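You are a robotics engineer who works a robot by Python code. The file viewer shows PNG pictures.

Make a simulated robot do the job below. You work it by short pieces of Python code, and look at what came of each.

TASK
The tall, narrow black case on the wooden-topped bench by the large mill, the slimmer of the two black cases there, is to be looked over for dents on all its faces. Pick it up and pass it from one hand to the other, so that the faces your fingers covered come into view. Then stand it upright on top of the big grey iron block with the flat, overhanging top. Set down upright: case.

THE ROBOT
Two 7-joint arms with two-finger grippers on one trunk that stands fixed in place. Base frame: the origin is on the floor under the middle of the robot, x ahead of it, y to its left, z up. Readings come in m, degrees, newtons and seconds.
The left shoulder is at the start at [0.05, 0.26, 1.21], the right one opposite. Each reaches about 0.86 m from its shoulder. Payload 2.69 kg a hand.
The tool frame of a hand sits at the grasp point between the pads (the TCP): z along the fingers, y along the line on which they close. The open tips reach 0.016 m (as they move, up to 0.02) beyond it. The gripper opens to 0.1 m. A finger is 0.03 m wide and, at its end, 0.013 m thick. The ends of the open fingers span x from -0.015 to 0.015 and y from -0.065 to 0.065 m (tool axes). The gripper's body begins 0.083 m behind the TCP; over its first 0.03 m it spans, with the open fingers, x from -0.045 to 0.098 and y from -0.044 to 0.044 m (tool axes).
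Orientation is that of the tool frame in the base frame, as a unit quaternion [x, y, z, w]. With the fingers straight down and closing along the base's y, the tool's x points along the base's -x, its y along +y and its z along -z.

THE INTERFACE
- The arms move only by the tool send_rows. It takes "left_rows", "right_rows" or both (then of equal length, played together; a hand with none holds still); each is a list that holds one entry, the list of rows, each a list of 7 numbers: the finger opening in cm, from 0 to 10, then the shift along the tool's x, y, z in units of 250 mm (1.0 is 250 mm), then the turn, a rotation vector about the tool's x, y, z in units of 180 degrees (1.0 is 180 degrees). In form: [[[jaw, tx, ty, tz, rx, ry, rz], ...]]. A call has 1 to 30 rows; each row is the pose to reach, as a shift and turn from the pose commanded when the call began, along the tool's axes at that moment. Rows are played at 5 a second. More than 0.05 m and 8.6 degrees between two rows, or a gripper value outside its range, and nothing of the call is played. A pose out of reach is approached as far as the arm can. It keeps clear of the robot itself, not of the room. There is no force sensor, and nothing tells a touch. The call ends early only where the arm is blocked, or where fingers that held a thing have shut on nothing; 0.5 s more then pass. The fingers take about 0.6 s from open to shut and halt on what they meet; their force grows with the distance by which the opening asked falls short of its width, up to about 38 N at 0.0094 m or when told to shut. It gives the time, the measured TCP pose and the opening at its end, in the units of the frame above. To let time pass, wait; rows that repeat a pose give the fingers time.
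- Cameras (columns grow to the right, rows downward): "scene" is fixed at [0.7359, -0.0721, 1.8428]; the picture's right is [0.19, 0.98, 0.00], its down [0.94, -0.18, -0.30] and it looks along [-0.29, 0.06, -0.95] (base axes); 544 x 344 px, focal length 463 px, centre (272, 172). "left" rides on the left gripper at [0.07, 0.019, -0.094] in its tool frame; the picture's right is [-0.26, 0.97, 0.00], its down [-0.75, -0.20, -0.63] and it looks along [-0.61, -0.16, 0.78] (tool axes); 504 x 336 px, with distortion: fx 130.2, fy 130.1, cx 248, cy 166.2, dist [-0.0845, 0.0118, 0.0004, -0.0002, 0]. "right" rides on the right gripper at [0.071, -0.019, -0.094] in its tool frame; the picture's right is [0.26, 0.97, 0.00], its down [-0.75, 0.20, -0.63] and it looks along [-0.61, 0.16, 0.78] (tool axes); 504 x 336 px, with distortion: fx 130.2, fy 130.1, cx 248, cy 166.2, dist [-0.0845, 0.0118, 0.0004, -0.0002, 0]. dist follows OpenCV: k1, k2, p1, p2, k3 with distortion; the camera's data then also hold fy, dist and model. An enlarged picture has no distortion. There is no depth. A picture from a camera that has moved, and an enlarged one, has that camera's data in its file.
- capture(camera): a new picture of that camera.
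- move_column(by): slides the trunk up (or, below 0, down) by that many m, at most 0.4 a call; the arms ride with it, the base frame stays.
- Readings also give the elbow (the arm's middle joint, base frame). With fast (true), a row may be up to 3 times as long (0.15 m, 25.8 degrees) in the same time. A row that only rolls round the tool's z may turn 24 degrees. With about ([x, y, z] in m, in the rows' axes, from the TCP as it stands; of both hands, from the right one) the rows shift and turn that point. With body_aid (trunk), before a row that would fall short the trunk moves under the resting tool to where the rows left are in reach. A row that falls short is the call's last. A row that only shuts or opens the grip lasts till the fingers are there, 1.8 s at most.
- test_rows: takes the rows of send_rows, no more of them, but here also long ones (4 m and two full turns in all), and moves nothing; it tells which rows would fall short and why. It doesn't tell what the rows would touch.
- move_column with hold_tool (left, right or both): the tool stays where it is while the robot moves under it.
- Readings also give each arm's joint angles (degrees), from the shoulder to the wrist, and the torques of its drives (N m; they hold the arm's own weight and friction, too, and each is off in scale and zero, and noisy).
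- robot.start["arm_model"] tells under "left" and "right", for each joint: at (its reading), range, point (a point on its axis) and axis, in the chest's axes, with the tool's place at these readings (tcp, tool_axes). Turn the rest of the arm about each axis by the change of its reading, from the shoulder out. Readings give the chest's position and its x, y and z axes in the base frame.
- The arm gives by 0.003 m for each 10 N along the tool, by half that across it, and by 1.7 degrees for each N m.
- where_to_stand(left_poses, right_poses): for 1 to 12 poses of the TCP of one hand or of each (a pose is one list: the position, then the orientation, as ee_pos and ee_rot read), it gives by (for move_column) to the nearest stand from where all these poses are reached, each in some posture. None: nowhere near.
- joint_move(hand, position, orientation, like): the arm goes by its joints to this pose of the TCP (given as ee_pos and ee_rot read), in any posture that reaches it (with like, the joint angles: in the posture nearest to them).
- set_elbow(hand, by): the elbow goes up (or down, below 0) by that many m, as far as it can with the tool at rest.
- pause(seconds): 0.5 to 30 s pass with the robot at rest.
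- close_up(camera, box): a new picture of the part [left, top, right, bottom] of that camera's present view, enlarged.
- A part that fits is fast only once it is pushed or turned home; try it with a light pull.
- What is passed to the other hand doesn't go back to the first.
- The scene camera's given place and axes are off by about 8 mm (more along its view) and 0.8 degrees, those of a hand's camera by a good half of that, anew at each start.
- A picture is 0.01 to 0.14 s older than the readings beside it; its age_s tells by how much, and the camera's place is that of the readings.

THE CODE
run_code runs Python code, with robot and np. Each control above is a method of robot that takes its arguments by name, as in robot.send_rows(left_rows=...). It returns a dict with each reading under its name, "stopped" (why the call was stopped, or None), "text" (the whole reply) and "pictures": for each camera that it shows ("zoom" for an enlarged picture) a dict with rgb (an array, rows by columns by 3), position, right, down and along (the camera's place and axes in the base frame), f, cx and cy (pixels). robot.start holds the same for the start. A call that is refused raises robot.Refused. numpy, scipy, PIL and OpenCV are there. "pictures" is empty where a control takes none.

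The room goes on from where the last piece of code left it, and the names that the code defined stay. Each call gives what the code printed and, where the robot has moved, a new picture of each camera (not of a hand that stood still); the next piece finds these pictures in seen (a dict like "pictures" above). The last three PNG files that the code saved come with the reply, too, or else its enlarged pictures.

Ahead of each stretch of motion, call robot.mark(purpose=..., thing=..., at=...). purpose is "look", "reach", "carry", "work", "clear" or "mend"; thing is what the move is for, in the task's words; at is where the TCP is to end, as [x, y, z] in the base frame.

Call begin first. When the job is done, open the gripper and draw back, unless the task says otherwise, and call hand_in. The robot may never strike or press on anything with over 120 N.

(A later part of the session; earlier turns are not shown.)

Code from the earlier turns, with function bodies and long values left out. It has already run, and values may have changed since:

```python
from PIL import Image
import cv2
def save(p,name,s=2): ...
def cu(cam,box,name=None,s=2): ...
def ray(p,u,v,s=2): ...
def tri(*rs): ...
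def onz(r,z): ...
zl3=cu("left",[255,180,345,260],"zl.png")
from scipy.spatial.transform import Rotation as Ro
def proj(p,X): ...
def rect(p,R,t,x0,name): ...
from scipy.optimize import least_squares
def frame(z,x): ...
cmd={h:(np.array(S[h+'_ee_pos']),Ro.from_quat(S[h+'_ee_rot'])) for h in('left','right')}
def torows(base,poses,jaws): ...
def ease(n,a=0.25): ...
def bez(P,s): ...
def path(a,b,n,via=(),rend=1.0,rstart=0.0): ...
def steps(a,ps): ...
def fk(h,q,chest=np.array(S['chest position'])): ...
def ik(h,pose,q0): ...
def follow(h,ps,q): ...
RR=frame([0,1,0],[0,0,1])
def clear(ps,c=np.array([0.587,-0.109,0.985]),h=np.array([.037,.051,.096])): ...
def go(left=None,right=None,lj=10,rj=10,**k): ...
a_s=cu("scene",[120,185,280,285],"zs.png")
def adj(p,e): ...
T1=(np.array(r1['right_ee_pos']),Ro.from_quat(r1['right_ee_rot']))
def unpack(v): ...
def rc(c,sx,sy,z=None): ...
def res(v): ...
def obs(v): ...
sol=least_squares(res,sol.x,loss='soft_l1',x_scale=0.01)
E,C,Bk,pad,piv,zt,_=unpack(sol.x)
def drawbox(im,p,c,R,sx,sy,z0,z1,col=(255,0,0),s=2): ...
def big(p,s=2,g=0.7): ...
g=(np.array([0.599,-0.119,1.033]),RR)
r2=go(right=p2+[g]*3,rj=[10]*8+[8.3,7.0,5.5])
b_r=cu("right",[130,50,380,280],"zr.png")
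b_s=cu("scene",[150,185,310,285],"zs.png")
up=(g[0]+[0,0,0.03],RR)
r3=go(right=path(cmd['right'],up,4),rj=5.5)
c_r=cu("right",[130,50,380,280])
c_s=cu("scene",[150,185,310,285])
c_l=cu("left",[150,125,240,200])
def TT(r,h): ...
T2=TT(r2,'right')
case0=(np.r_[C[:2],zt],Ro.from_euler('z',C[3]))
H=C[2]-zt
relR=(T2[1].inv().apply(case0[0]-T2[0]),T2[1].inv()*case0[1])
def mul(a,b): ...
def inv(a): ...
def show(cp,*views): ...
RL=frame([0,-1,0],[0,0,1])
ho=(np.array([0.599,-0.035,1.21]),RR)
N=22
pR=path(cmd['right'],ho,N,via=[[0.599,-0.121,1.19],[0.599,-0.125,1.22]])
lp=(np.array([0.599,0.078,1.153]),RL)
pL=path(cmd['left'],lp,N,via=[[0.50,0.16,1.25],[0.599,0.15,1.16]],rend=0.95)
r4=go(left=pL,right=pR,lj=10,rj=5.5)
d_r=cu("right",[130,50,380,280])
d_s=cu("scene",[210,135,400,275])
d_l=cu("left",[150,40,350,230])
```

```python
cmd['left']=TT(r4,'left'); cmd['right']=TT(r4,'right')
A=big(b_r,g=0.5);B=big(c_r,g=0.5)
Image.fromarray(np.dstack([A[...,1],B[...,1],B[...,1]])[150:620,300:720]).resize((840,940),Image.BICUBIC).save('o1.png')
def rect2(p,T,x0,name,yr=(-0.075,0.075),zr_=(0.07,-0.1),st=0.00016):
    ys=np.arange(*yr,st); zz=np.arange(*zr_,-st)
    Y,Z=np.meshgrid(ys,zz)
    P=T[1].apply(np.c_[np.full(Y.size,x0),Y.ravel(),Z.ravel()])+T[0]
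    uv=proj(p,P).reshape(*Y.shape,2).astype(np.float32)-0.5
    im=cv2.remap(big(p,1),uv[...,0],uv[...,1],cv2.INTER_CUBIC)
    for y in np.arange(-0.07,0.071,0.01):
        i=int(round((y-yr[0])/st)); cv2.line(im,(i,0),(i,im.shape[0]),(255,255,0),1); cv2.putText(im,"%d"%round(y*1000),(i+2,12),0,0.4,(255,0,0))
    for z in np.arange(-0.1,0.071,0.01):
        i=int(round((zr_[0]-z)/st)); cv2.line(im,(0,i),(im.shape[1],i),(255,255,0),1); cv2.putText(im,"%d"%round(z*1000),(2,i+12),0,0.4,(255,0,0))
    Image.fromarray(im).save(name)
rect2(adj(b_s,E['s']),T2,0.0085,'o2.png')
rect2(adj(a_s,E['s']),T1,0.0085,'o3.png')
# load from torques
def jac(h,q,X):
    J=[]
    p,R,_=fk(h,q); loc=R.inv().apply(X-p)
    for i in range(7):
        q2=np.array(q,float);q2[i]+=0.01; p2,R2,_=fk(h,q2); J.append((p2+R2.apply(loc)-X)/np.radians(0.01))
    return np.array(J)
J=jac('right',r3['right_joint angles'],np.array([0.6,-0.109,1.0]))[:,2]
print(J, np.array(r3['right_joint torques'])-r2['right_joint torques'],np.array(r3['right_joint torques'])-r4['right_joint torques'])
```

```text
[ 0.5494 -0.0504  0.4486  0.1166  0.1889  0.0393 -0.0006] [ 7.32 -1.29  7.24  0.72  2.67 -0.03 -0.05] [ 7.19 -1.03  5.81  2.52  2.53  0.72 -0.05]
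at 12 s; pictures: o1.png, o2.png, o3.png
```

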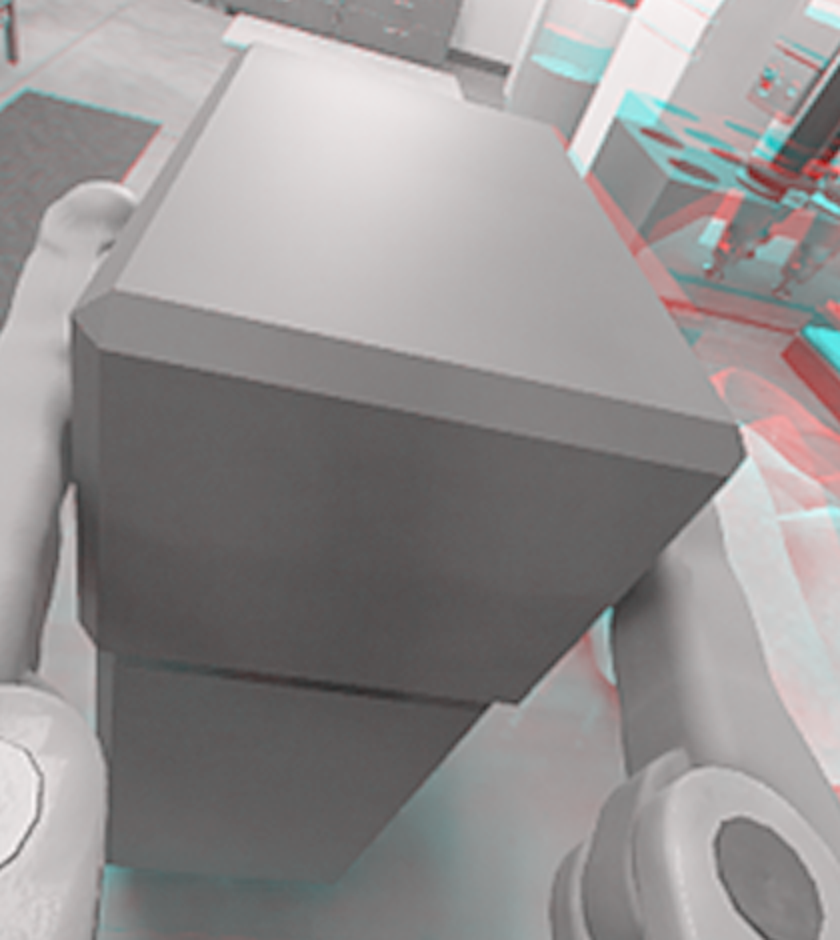

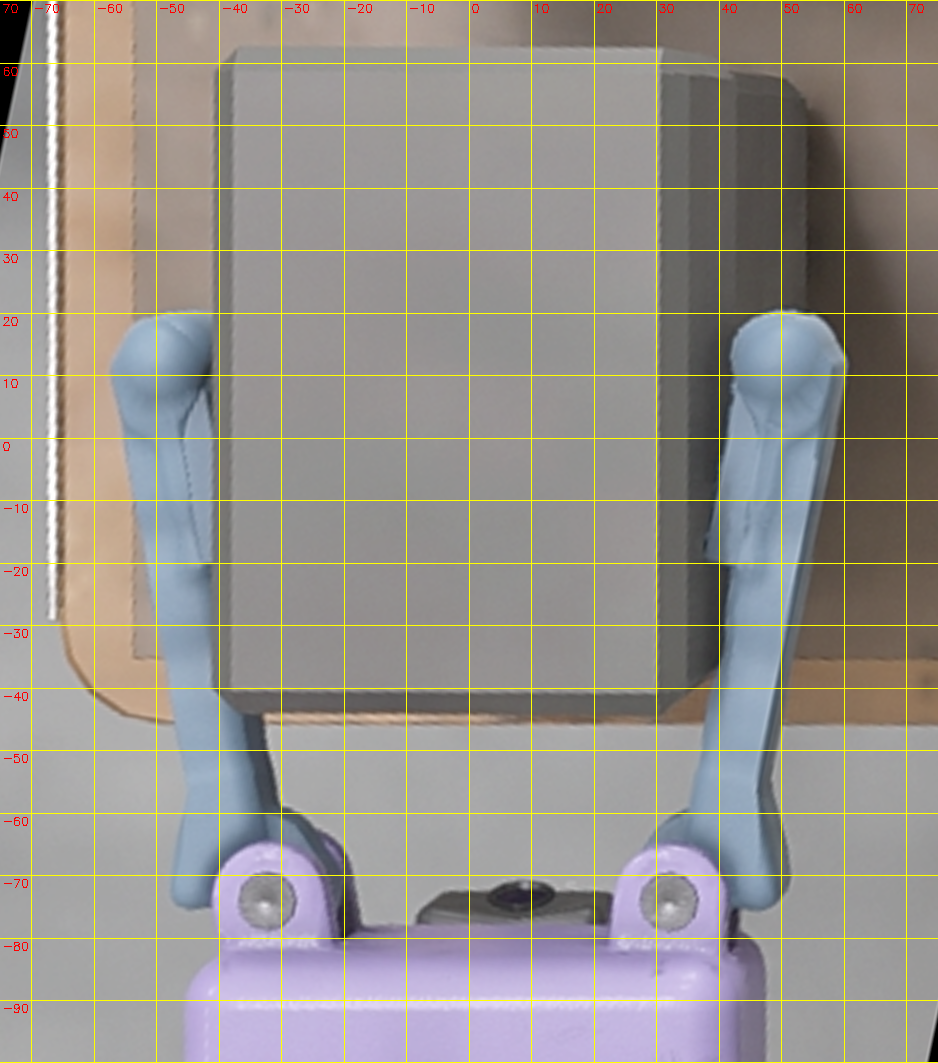

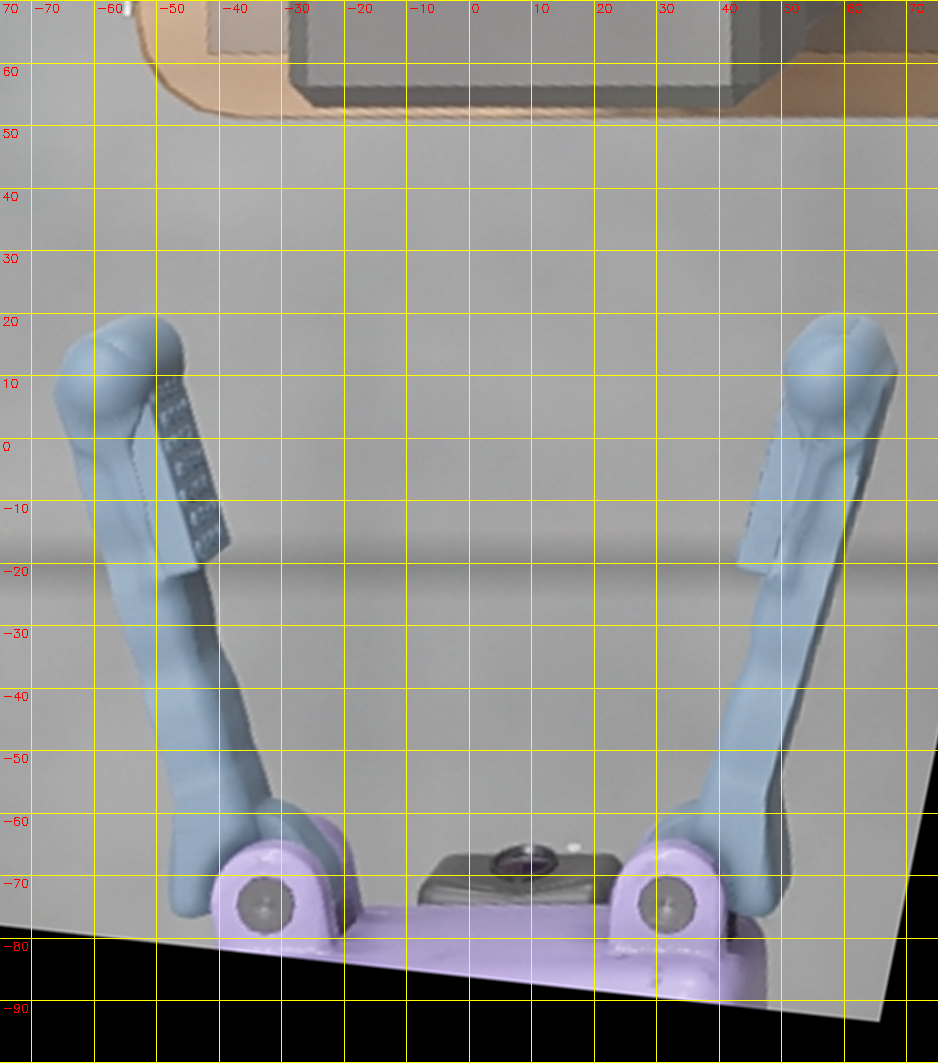

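```python
e_s=cu("scene",[190,185,290,275]); Image.fromarray(big(e_s)).save('o1.png')
e_r=cu("right",[185,180,265,285]); Image.fromarray(big(e_r)).save('o2.png')
e_l=cu("left",[180,105,270,175]); Image.fromarray(big(e_l)).save('o3.png')
```

```text
at 12 s; pictures: o1.png, o2.png, o3.png
```

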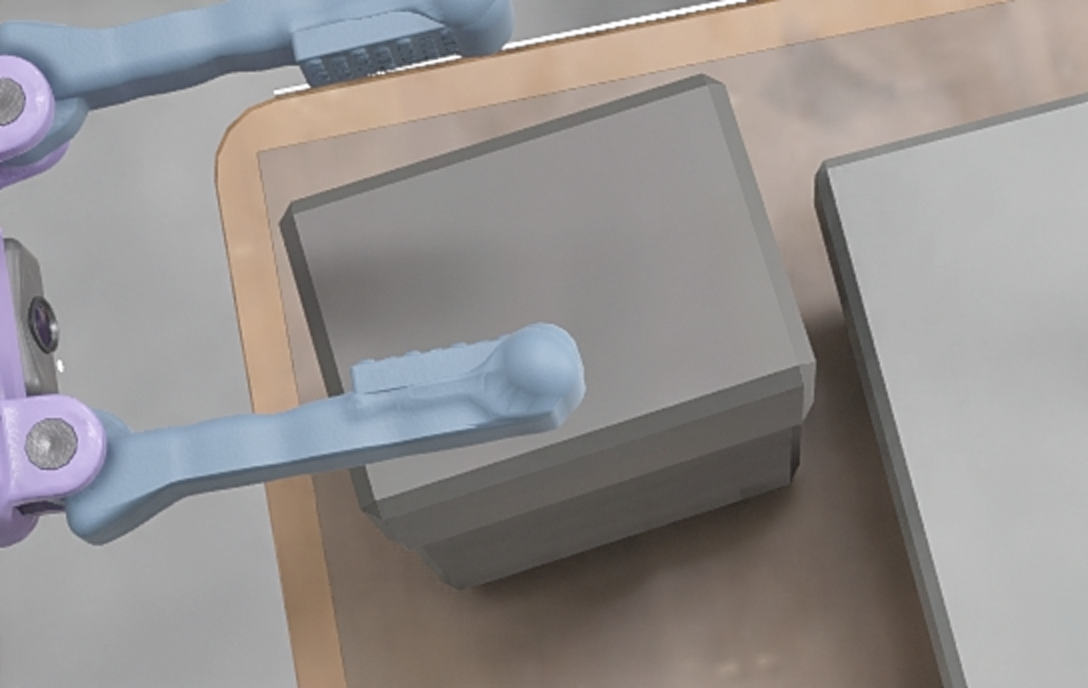

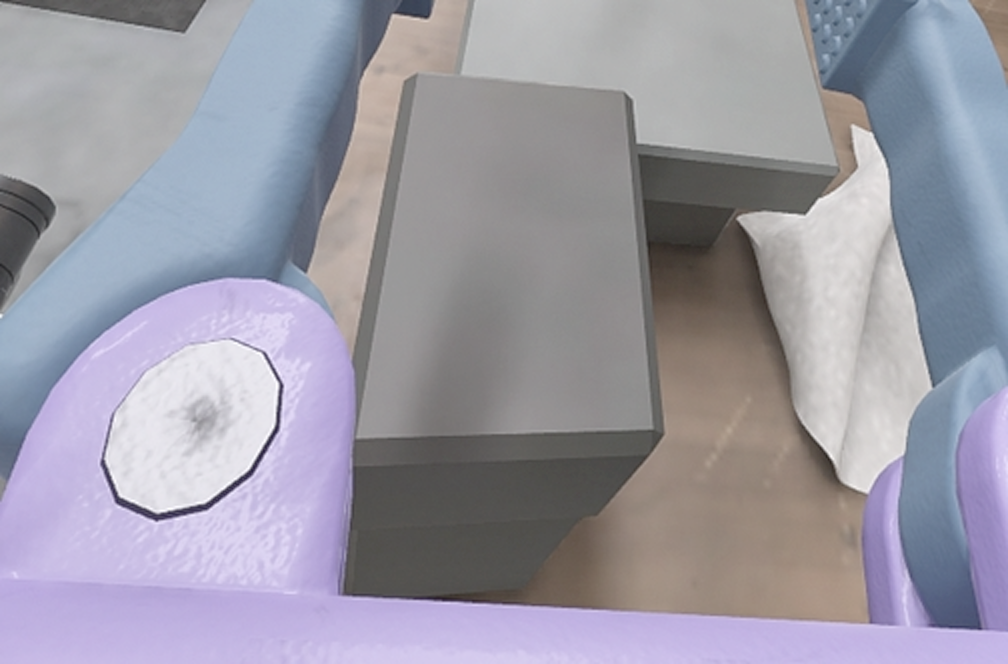

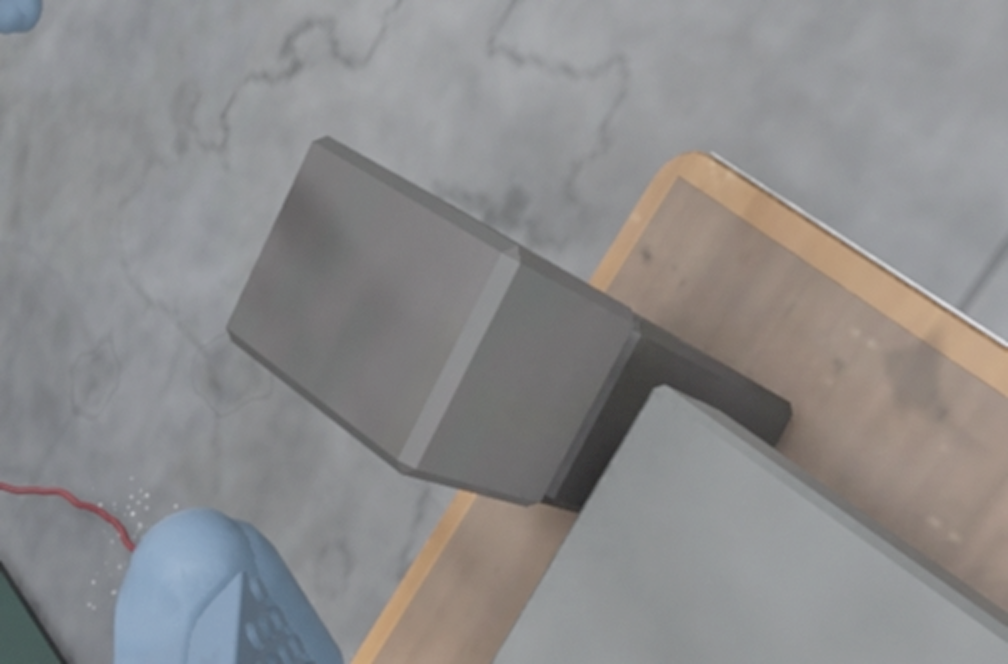

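```python
obs1=obs
def obs2(w):
    v=w[:-3]; E,O=obs1(v); _,c,b,pad,piv,zt,tp=unpack(v)
    c2=np.r_[w[-3],w[-2],c[2],w[-1],c[4],c[5]]
    def add(X,*o):
        for k,p,u,ww in o: O.append((X,k,p,u,ww))
    add(rc(c2,-1,-1),('s',e_s,293,214),('r',e_r,357,438),('l',e_l,315,142))
    add(rc(c2,-1,1),('s',e_s,707,87),('r',e_r,416,74),('l',e_l,500,251))
    add(rc(c2,1,1),('s',e_s,798,365),('r',e_r,624,92),('l',e_l,399,460))
    add(rc(c2,1,-1),('s',e_s,376,501),('r',e_r,653,429),('l',e_l,228,329))
    add(rc(b,-1,-1),('l',e_l,656,389)); add(rc(b,1,-1),('r',e_r,836,165))
    add(np.r_[tp[0],zt],('l',e_l,679,177)); add(np.r_[tp[1],zt],('l',e_l,646,255))
    return E,O
def res2(w):
    E,O=obs2(w); r=[]
    for X,k,p,u,ww in O: r+=list((proj(adj(p,E[k]),X)[0]*2-[u,ww])/3.0)
    r+=list(E['s']/np.array([.006,.006,.012,.01,.01,.01]))
    for k in 'rl': r+=list(E[k]/np.array([.003,.003,.005,.006,.006,.006]))
    return np.array(r)
sol2=least_squares(res2,np.r_[sol.x,.595,-.1,.1],loss='soft_l1',x_scale=0.01)
E,C,Bk,pad,piv,zt,_=unpack(sol2.x[:-3]); print(E,C,Bk,pad,piv,zt,sep='\n'); H=C[2]-zt
cx,cy,yaw=sol2.x[-3:]; print(cx,cy,np.degrees(yaw),H,'max resid px',np.abs(sol2.fun[:-18]*3).max())
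Rz=Ro.from_euler('z',yaw); th=np.radians(12)
RT=Rz*frame([0,np.sin(th),-np.cos(th)],[0,1,0])
contact=np.array([cx,cy,C[2]-0.012])
g=(contact+RT.apply([0,0,0.020]),RT); pre=(g[0]-RT.apply([0,0,0.075]),RT)
print(g[0],pre[0])
p5=path(cmd['right'],pre,14,via=[[cx,pre[0][1]-0.008,1.16]])
print(steps(cmd['right'],p5))
ps=p5+path(pre,g,4)+path(g,(g[0]+[0,0,0.16],RT),4)+path((g[0]+[0,0,0.16],RT),(np.array([0.62,0.05,g[0][2]+0.15]),RT),4)
print(robot.test_rows(right_rows=torows(cmd['right'],ps,10))['text'])
follow('right',ps,r4['right_joint angles'])
```

```text
{'s': array([-0.003 ,  0.0087,  0.0067, -0.0128,  0.0083,  0.0056]), 'r': array([-0.0006, -0.0012,  0.0036, -0.0023, -0.0058, -0.0001]), 'l': array([ 0.0002, -0.0007,  0.0006,  0.0028,  0.0011, -0.0027])}
[ 0.599  -0.1096  1.0635  0.0027  0.066   0.096 ]
[0.6436 0.0757 1.0031 0.0542 0.1641 0.1947]
[ 0.0077  0.0434 -0.0206]
[ 0.0131  0.0314 -0.0733]
0.8806544001302994
0.593740426688421 -0.09589606535838345 6.350083743452123 0.18288397887995433 max resid px 3.76137946857682
[ 0.5933 -0.0918  1.032 ] [ 0.595  -0.1073  1.1053]
(np.float64(0.0093), np.float64(7.41))
right hand would fall short: row 26 (row 26: the arm is stretched; short by 0.011 m and 0.0 degrees; the last pose is in reach with the trunk moved by 0.05 m; with body_aid the robot looks for a place from which the rows are in reach)
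3 [ 0.597 -0.111  1.176] [ 93.  40. -90.  71. -19.  62. -79.] 0.0 [ 0.32 -0.46  1.22]
7 [ 0.595 -0.111  1.146] [ 106.   33. -104.   69.  -37.   69.  -66.] 0.0 [ 0.33 -0.42  1.29]
11 [ 0.595 -0.108  1.111] [ 113.   20. -115.   66.  -50.   76.  -58.] 0.0 [ 0.34 -0.36  1.33]
15 [ 0.594 -0.1    1.069] [ 111.   17. -117.   67.  -53.   73.  -56.] 0.0 [ 0.35 -0.34  1.32]
19 [ 0.593 -0.092  1.112] [ 114.   16. -116.   65.  -51.   78.  -56.] 0.0 [ 0.35 -0.33  1.33]
23 [ 0.607 -0.021  1.187] [ 116.    1. -112.   43.  -47.   89.  -58.] 0.0 [ 0.35 -0.25  1.35]
25 [0.62  0.05  1.182] [ 108.  -21. -113.    7.  -48.   98.  -66.] 2.32 [ 0.34 -0.13  1.3 ]
at 12 s; pictures: scene
```

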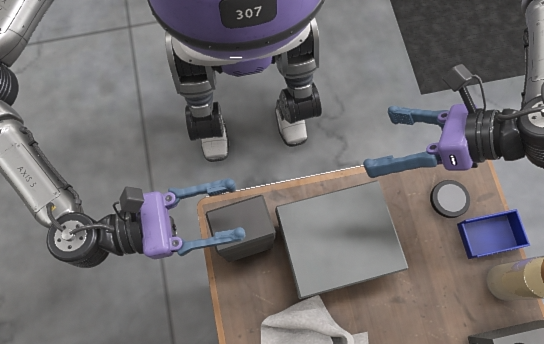

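```python
th=np.radians(20)
RT=Rz*frame([0,np.sin(th),-np.cos(th)],[0,1,0])
contact=np.array([cx,cy,C[2]-0.0105])
g=(contact+RT.apply([0,0,0.020]),RT); pre=(g[0]-RT.apply([0,0,0.072]),RT)
case1=(np.array([cx,cy,zt]),Rz); relR=mul(inv(g),case1)
caseH=(np.array([0.61,0.04,Bk[2]+0.035]),Ro.from_euler('z',5,degrees=True))
ho=mul(caseH,inv(relR))
p5=path(cmd['right'],pre,13,via=[pre[0]-RT.apply([0,0,0.035])])
print(g[0],pre[0],ho[0],steps(cmd['right'],p5))
ps=p5+path(pre,g,4)+path(g,(g[0]+[0,0,0.16],RT),4)+path((g[0]+[0,0,0.16],RT),ho,4)
t=robot.test_rows(right_rows=torows(cmd['right'],ps,10))['text']; print(t)
if 'every row' in t:
    robot.mark(purpose="mend",thing="tall, narrow black case",at=list(map(float,g[0])))
    r5=go(right=p5,rj=[7,8.5]+[10]*11)
    f_r=cu("right",[150,90,350,280]); f_s=cu("scene",[160,165,310,275]); f_l=cu("left",[160,95,270,185])
    show(case1,(f_r,'r'),(f_s,'s'),(f_l,'l'))
```

```text
[ 0.593  -0.0891  1.0342] [ 0.5957 -0.1136  1.1019] [0.6094 0.0468 1.1917] (np.float64(0.0107), np.float64(7.17))
every row is in reach
t: 15.3
left_ee_pos: [0.5462, 0.1405, 1.2039]
left_ee_rot: [-0.32, 0.834, -0.316, -0.319]
left_width: 0.0998
left_joint angles: [99.6, 33.8, -85.9, 62.5, -34.0, 93.0, -101.1]
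left_joint torques: [25.68, -0.83, 4.74, -0.29, 0.75, -0.21, -0.08]
left_elbow: [0.3325, 0.4264, 1.2595]
right_ee_pos: [0.5962, -0.1128, 1.1029]
right_ee_rot: [0.655, 0.736, 0.116, -0.129]
right_width: 0.1001
right_joint angles: [110.5, 22.7, -112.2, 66.6, -50.0, 74.8, -60.4]
right_joint torques: [19.84, 0.05, 6.77, -2.64, 0.28, -0.17, -0.03]
right_elbow: [0.3453, -0.3694, 1.3129]
right joints allow a turn about the tool's z of: [250.0, -120.0]
trunk travel left (down, up): [-0.268, 0.054]
chest position: [-0.0, 0.0003, 1.2108]
chest axes: [[1.0, 0.0, 0.0], [0.0, 1.0, -0.0001], [0.0, 0.0001, 1.0]]
stopped None
left err [-0.0002 -0.0001  0.0003] [ 0.1   0.04 -0.04]
right err [0.0005 0.0008 0.001 ] [-0.02 -0.1   0.3 ]
at 15 s; pictures: scene, right, o1.png, o2.png, o3.png
```

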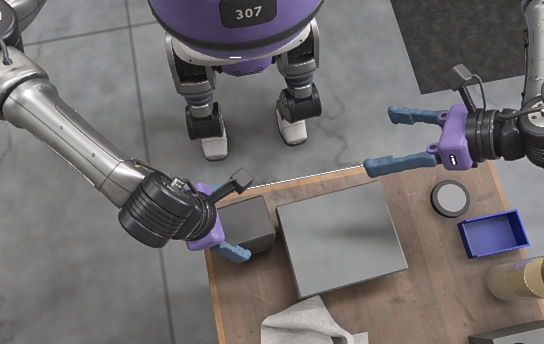

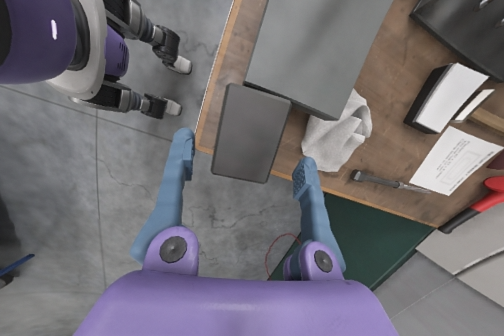

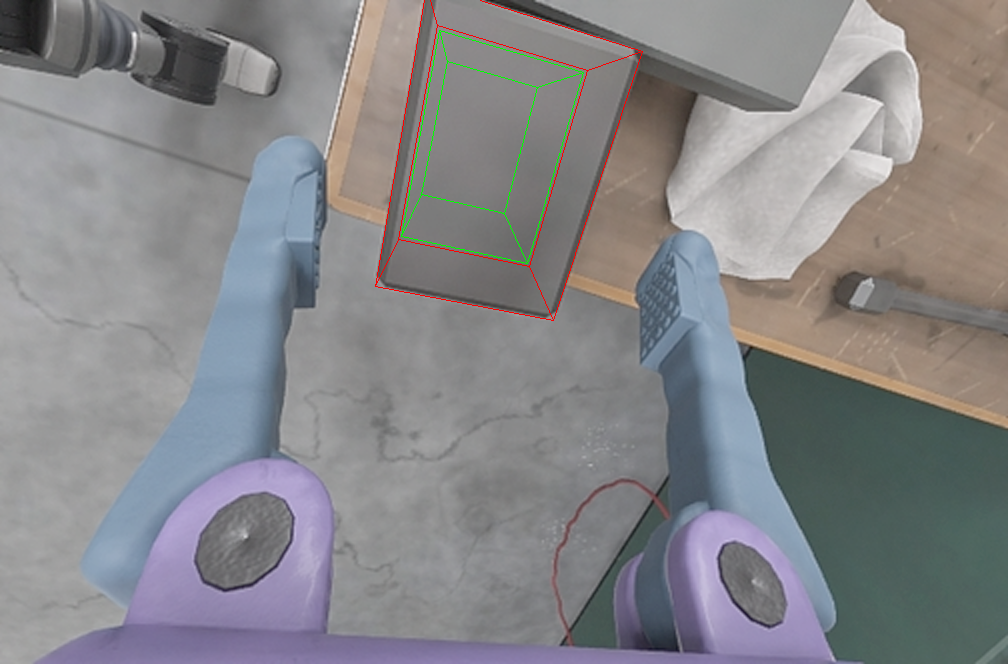

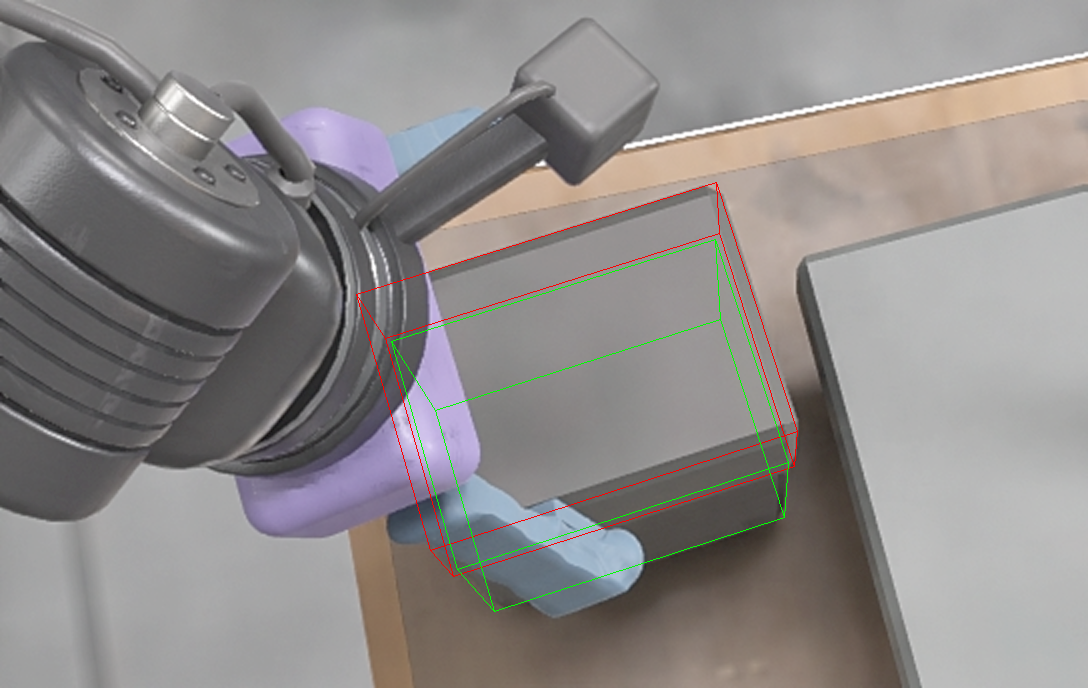

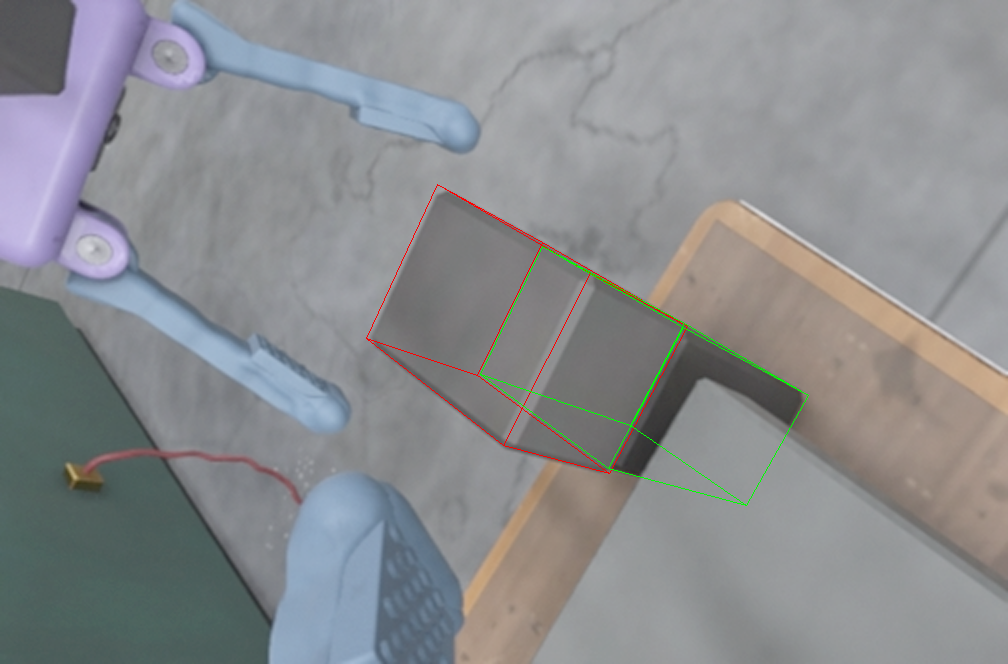

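```python
g2=(g[0]-np.array([0.0008,0.0005,0.0008]),RT)
r6=go(right=path(cmd['right'],g2,6)+[g2]*3,rj=[10]*6+[8.3,6.5,0])
g_r=cu("right",[130,40,380,270]); g_s=cu("scene",[160,165,310,275]); g_l=cu("left",[160,95,270,185])
show(case1,(g_r,'r'),(g_s,'s'),(g_l,'l'))
```

```text
t: 18.2
left_ee_pos: [0.5465, 0.1407, 1.2037]
left_ee_rot: [-0.32, 0.834, -0.316, -0.319]
left_width: 0.0998
left_joint angles: [99.6, 33.8, -85.9, 62.5, -34.0, 93.0, -101.1]
left_joint torques: [25.87, -0.89, 4.97, -0.68, 0.74, -0.26, -0.09]
left_elbow: [0.3325, 0.4264, 1.2595]
right_ee_pos: [0.5939, -0.089, 1.0325]
right_ee_rot: [0.655, 0.735, 0.117, -0.129]
right_width: 0.0833
right_joint angles: [105.3, 20.4, -114.8, 68.4, -51.8, 66.7, -59.2]
right_joint torques: [18.7, 0.45, 6.14, -1.91, 0.48, 0.44, -0.01]
right_elbow: [0.3579, -0.3569, 1.2859]
right joints allow a turn about the tool's z of: [250.0, -120.0]
trunk travel left (down, up): [-0.268, 0.054]
chest position: [0.0003, 0.0004, 1.2109]
chest axes: [[1.0, 0.0, -0.0004], [0.0, 1.0, -0.0002], [0.0004, 0.0002, 1.0]]
stopped None
left err [0.0001 0.0001 0.0001] [ 0.1   0.04 -0.04]
right err [ 0.0017  0.0006 -0.0009] [ 0.08 -0.16  0.21]
at 18 s; pictures: scene, right, o1.png, o2.png, o3.png
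```

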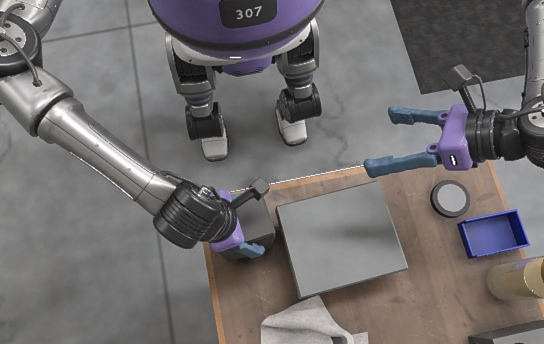

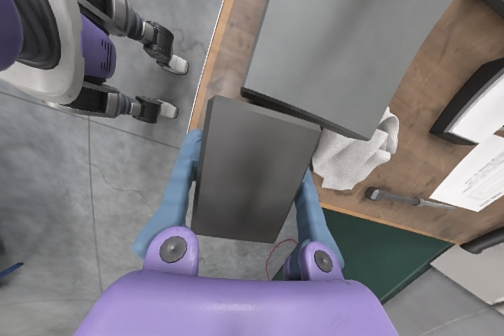

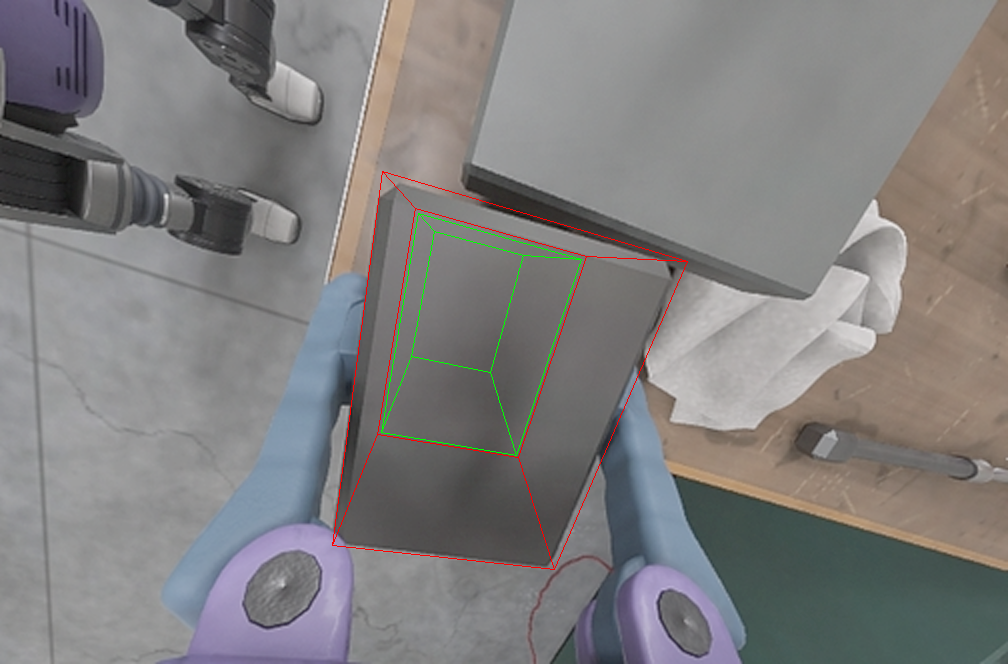

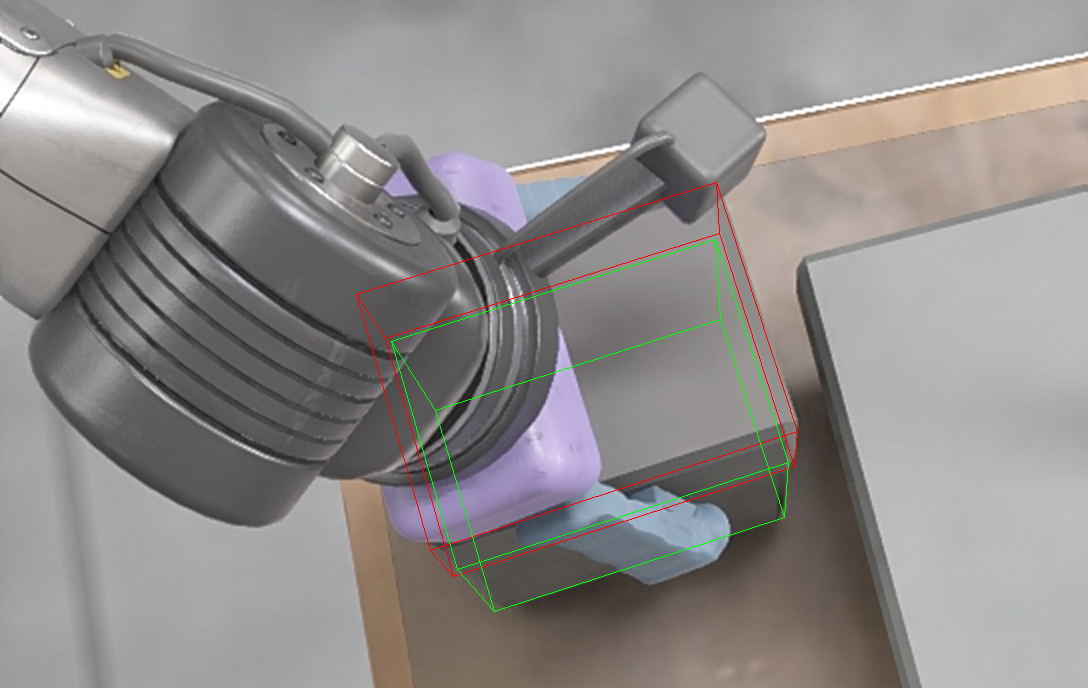

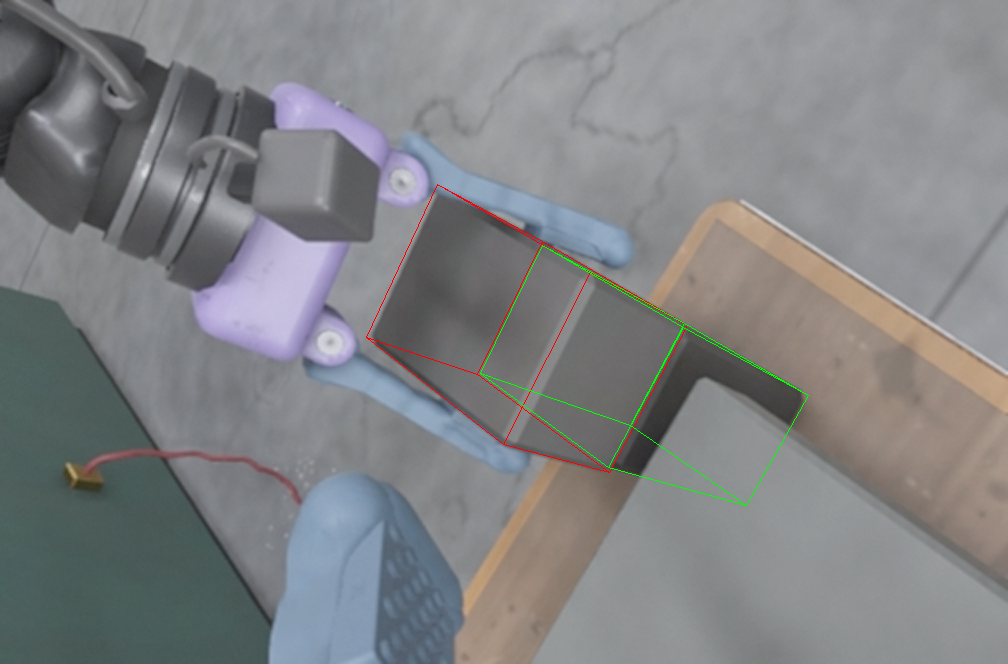

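```python
relR=mul(inv(TT(r6,'right')),case1)
ho=mul(caseH,inv(relR))
up=(np.array([g2[0][0],g2[0][1]-0.003,ho[0][2]]),RT)
RL=caseH[1]*frame([0,-1,0],[0,0,1])
lp=(caseH[0]+caseH[1].apply([0,0.105,0.098]),RL)
pR=path(cmd['right'],up,14); pL=path(cmd['left'],lp,14,via=[[0.585,0.16,1.16]])
print(steps(cmd['right'],pR),steps(cmd['left'],pL),lp[0])
t=robot.test_rows(left_rows=torows(cmd['left'],pL,10),right_rows=torows(cmd['right'],pR,0))['text'];print(t)
if 'every row' in t:
    robot.mark(purpose="carry",thing="tall, narrow black case",at=list(map(float,ho[0])))
    r7=go(left=pL,right=pR,lj=10,rj=0)
    h_r=cu("right",[130,40,380,270]); h_l=cu("left",[160,40,340,200])
    show(mul(TT(r7,'right'),relR),(h_r,'r'),(h_l,'l'))
    A=big(g_r,g=0.5);B=big(h_r,g=0.5)
    Image.fromarray(np.dstack([A[...,1],B[...,1],B[...,1]])).save('o3.png')
```

```text
(np.float64(0.0149), np.float64(0.0)) (np.float64(0.0101), np.float64(5.34)) [0.6008 0.1446 1.1361]
every row is in reach
t: 22.0
left_ee_pos: [0.6018, 0.1471, 1.1383]
left_ee_rot: [0.525, -0.478, 0.519, 0.476]
left_width: 0.0998
left_joint angles: [74.5, 45.2, -76.9, 73.8, -10.6, 57.4, -91.0]
left_joint torques: [23.38, 1.73, 5.52, 2.02, 0.79, 0.09, -0.15]
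left_elbow: [0.2873, 0.4799, 1.1494]
right_ee_pos: [0.5936, -0.0923, 1.1897]
right_ee_rot: [0.656, 0.734, 0.117, -0.13]
right_width: 0.0833
right_joint angles: [116.9, 18.1, -109.3, 59.5, -45.9, 83.8, -58.7]
right_joint torques: [26.73, 1.24, 10.27, -5.08, 1.13, -0.62, 0.0]
right_elbow: [0.3386, -0.3447, 1.348]
left joints allow a turn about the tool's z of: [100.0, -290.0]
right joints allow a turn about the tool's z of: [240.0, -120.0]
trunk travel left (down, up): [-0.268, 0.054]
chest position: [0.0012, 0.0006, 1.2097]
chest axes: [[1.0, 0.0, -0.0013], [0.0, 1.0, 0.0002], [0.0013, -0.0002, 1.0]]
stopped None
left err [0.001  0.0025 0.0022] [0.45 0.25 0.16]
right err [ 0.0014  0.0003 -0.0003] [ 0.16 -0.05  0.06]
at 22 s; pictures: scene, right, left, o1.png, o2.png, o3.png
```

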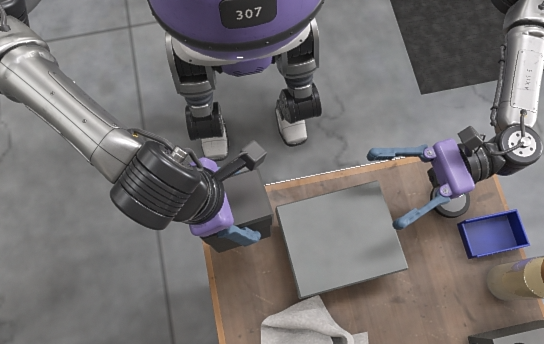

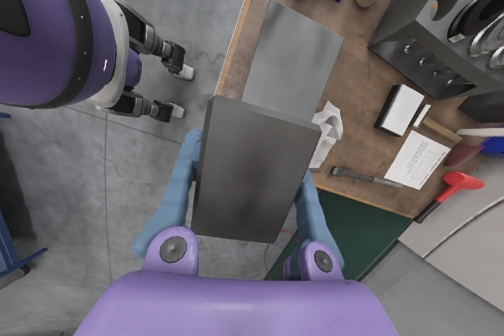

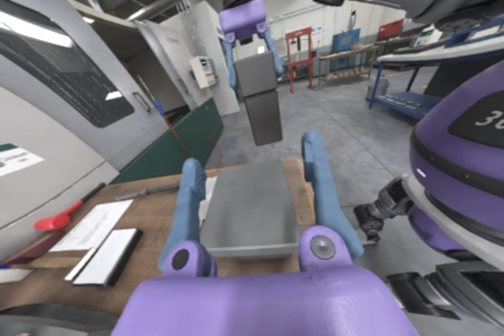

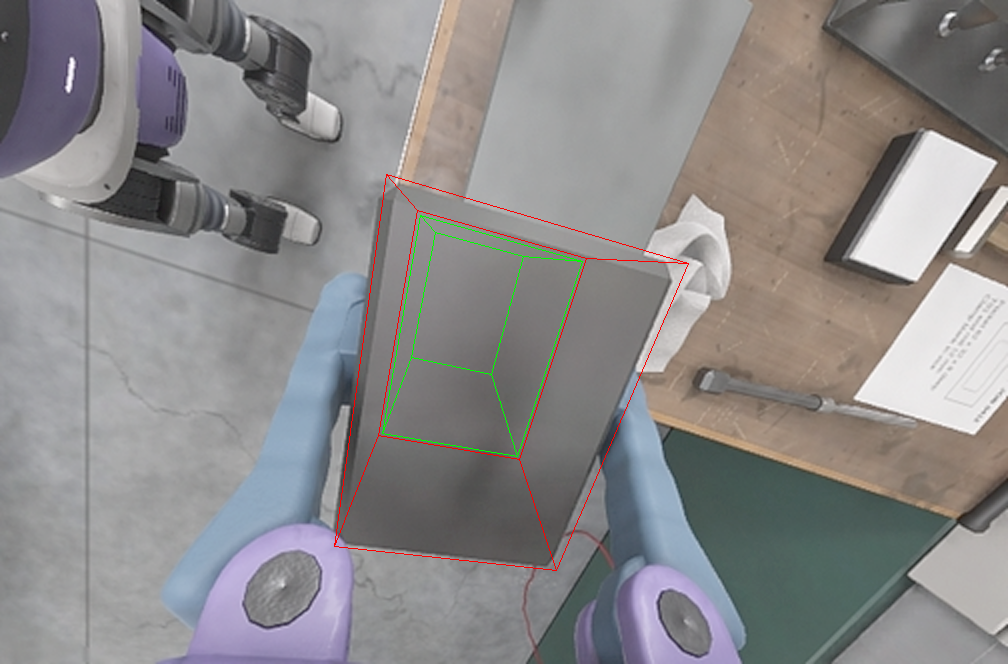

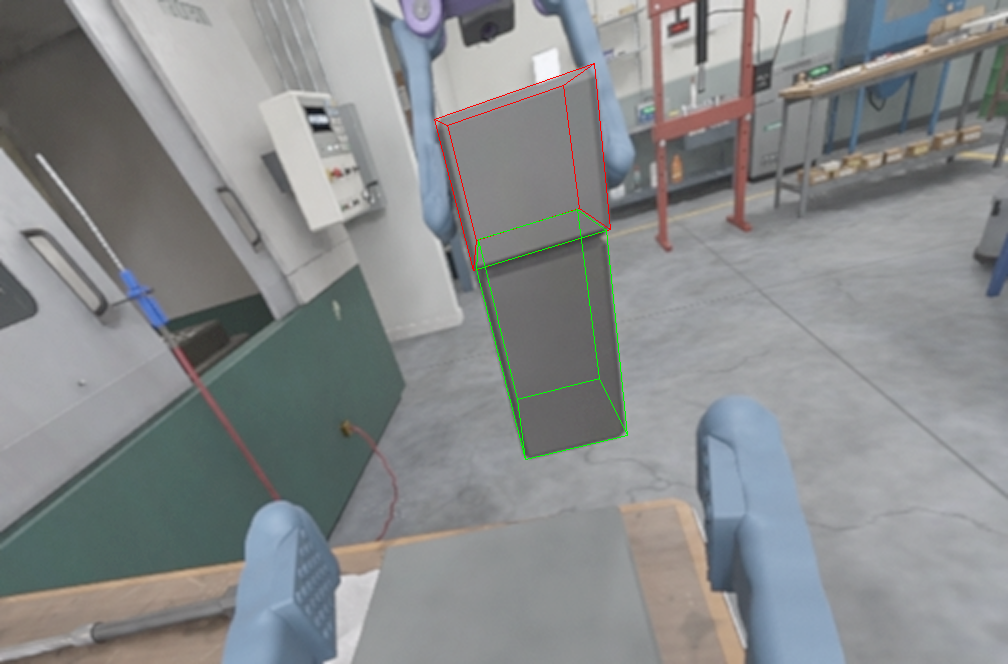

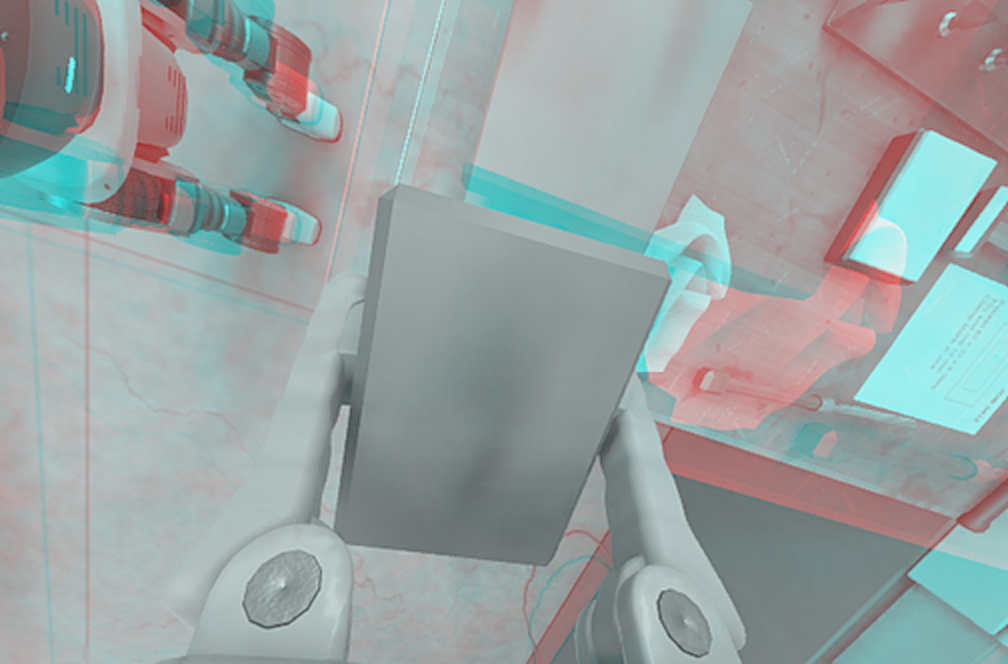

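```python
pR=path(cmd['right'],ho,12)
t=robot.test_rows(right_rows=torows(cmd['right'],pR,0))['text'];print(t)
if 'every row' in t:
    r8=go(right=pR,rj=0)
    i_r=cu("right",[130,40,380,270]); i_l=cu("left",[130,20,370,260]); i_s=cu("scene",[270,115,470,255])
    show(mul(TT(r8,'right'),relR),(i_r,'r'),(i_l,'l'),(i_s,'s'))
    cp=mul(TT(r8,'right'),relR); print(cp[0],cp[1].as_rotvec(degrees=True))
```

```text
every row is in reach
t: 24.7
left_ee_pos: [0.6019, 0.1473, 1.1381]
left_ee_rot: [0.525, -0.477, 0.52, 0.476]
left_width: 0.0998
left_joint angles: [74.5, 45.2, -76.9, 73.8, -10.7, 57.4, -91.0]
left_joint torques: [23.6, 1.63, 5.77, 1.29, 0.85, 0.04, -0.14]
left_elbow: [0.2873, 0.4799, 1.1494]
right_ee_pos: [0.6102, 0.0465, 1.1917]
right_ee_rot: [0.663, 0.728, 0.12, -0.127]
right_width: 0.0833
right_joint angles: [111.7, -7.1, -106.3, 31.3, -46.2, 87.7, -56.8]
right_joint torques: [27.81, 4.06, 6.62, -5.21, 1.14, -0.7, -0.04]
right_elbow: [0.3553, -0.2005, 1.3234]
right joints allow a turn about the tool's z of: [240.0, -110.0]
trunk travel left (down, up): [-0.268, 0.054]
chest position: [0.0013, 0.0008, 1.2097]
chest axes: [[1.0, 0.0, -0.0014], [0.0, 1.0, 0.0], [0.0014, 0.0, 1.0]]
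stopped None
left err [0.0011 0.0027 0.002 ] [0.33 0.24 0.27]
right err [-0.0001 -0.0004  0.0017] [ 0.08 -0.18  0.08]
[0.6104 0.0398 1.0398] [ 0.0679 -0.187   5.0795]
at 25 s; pictures: scene, right, o1.png, o2.png, o3.png
```

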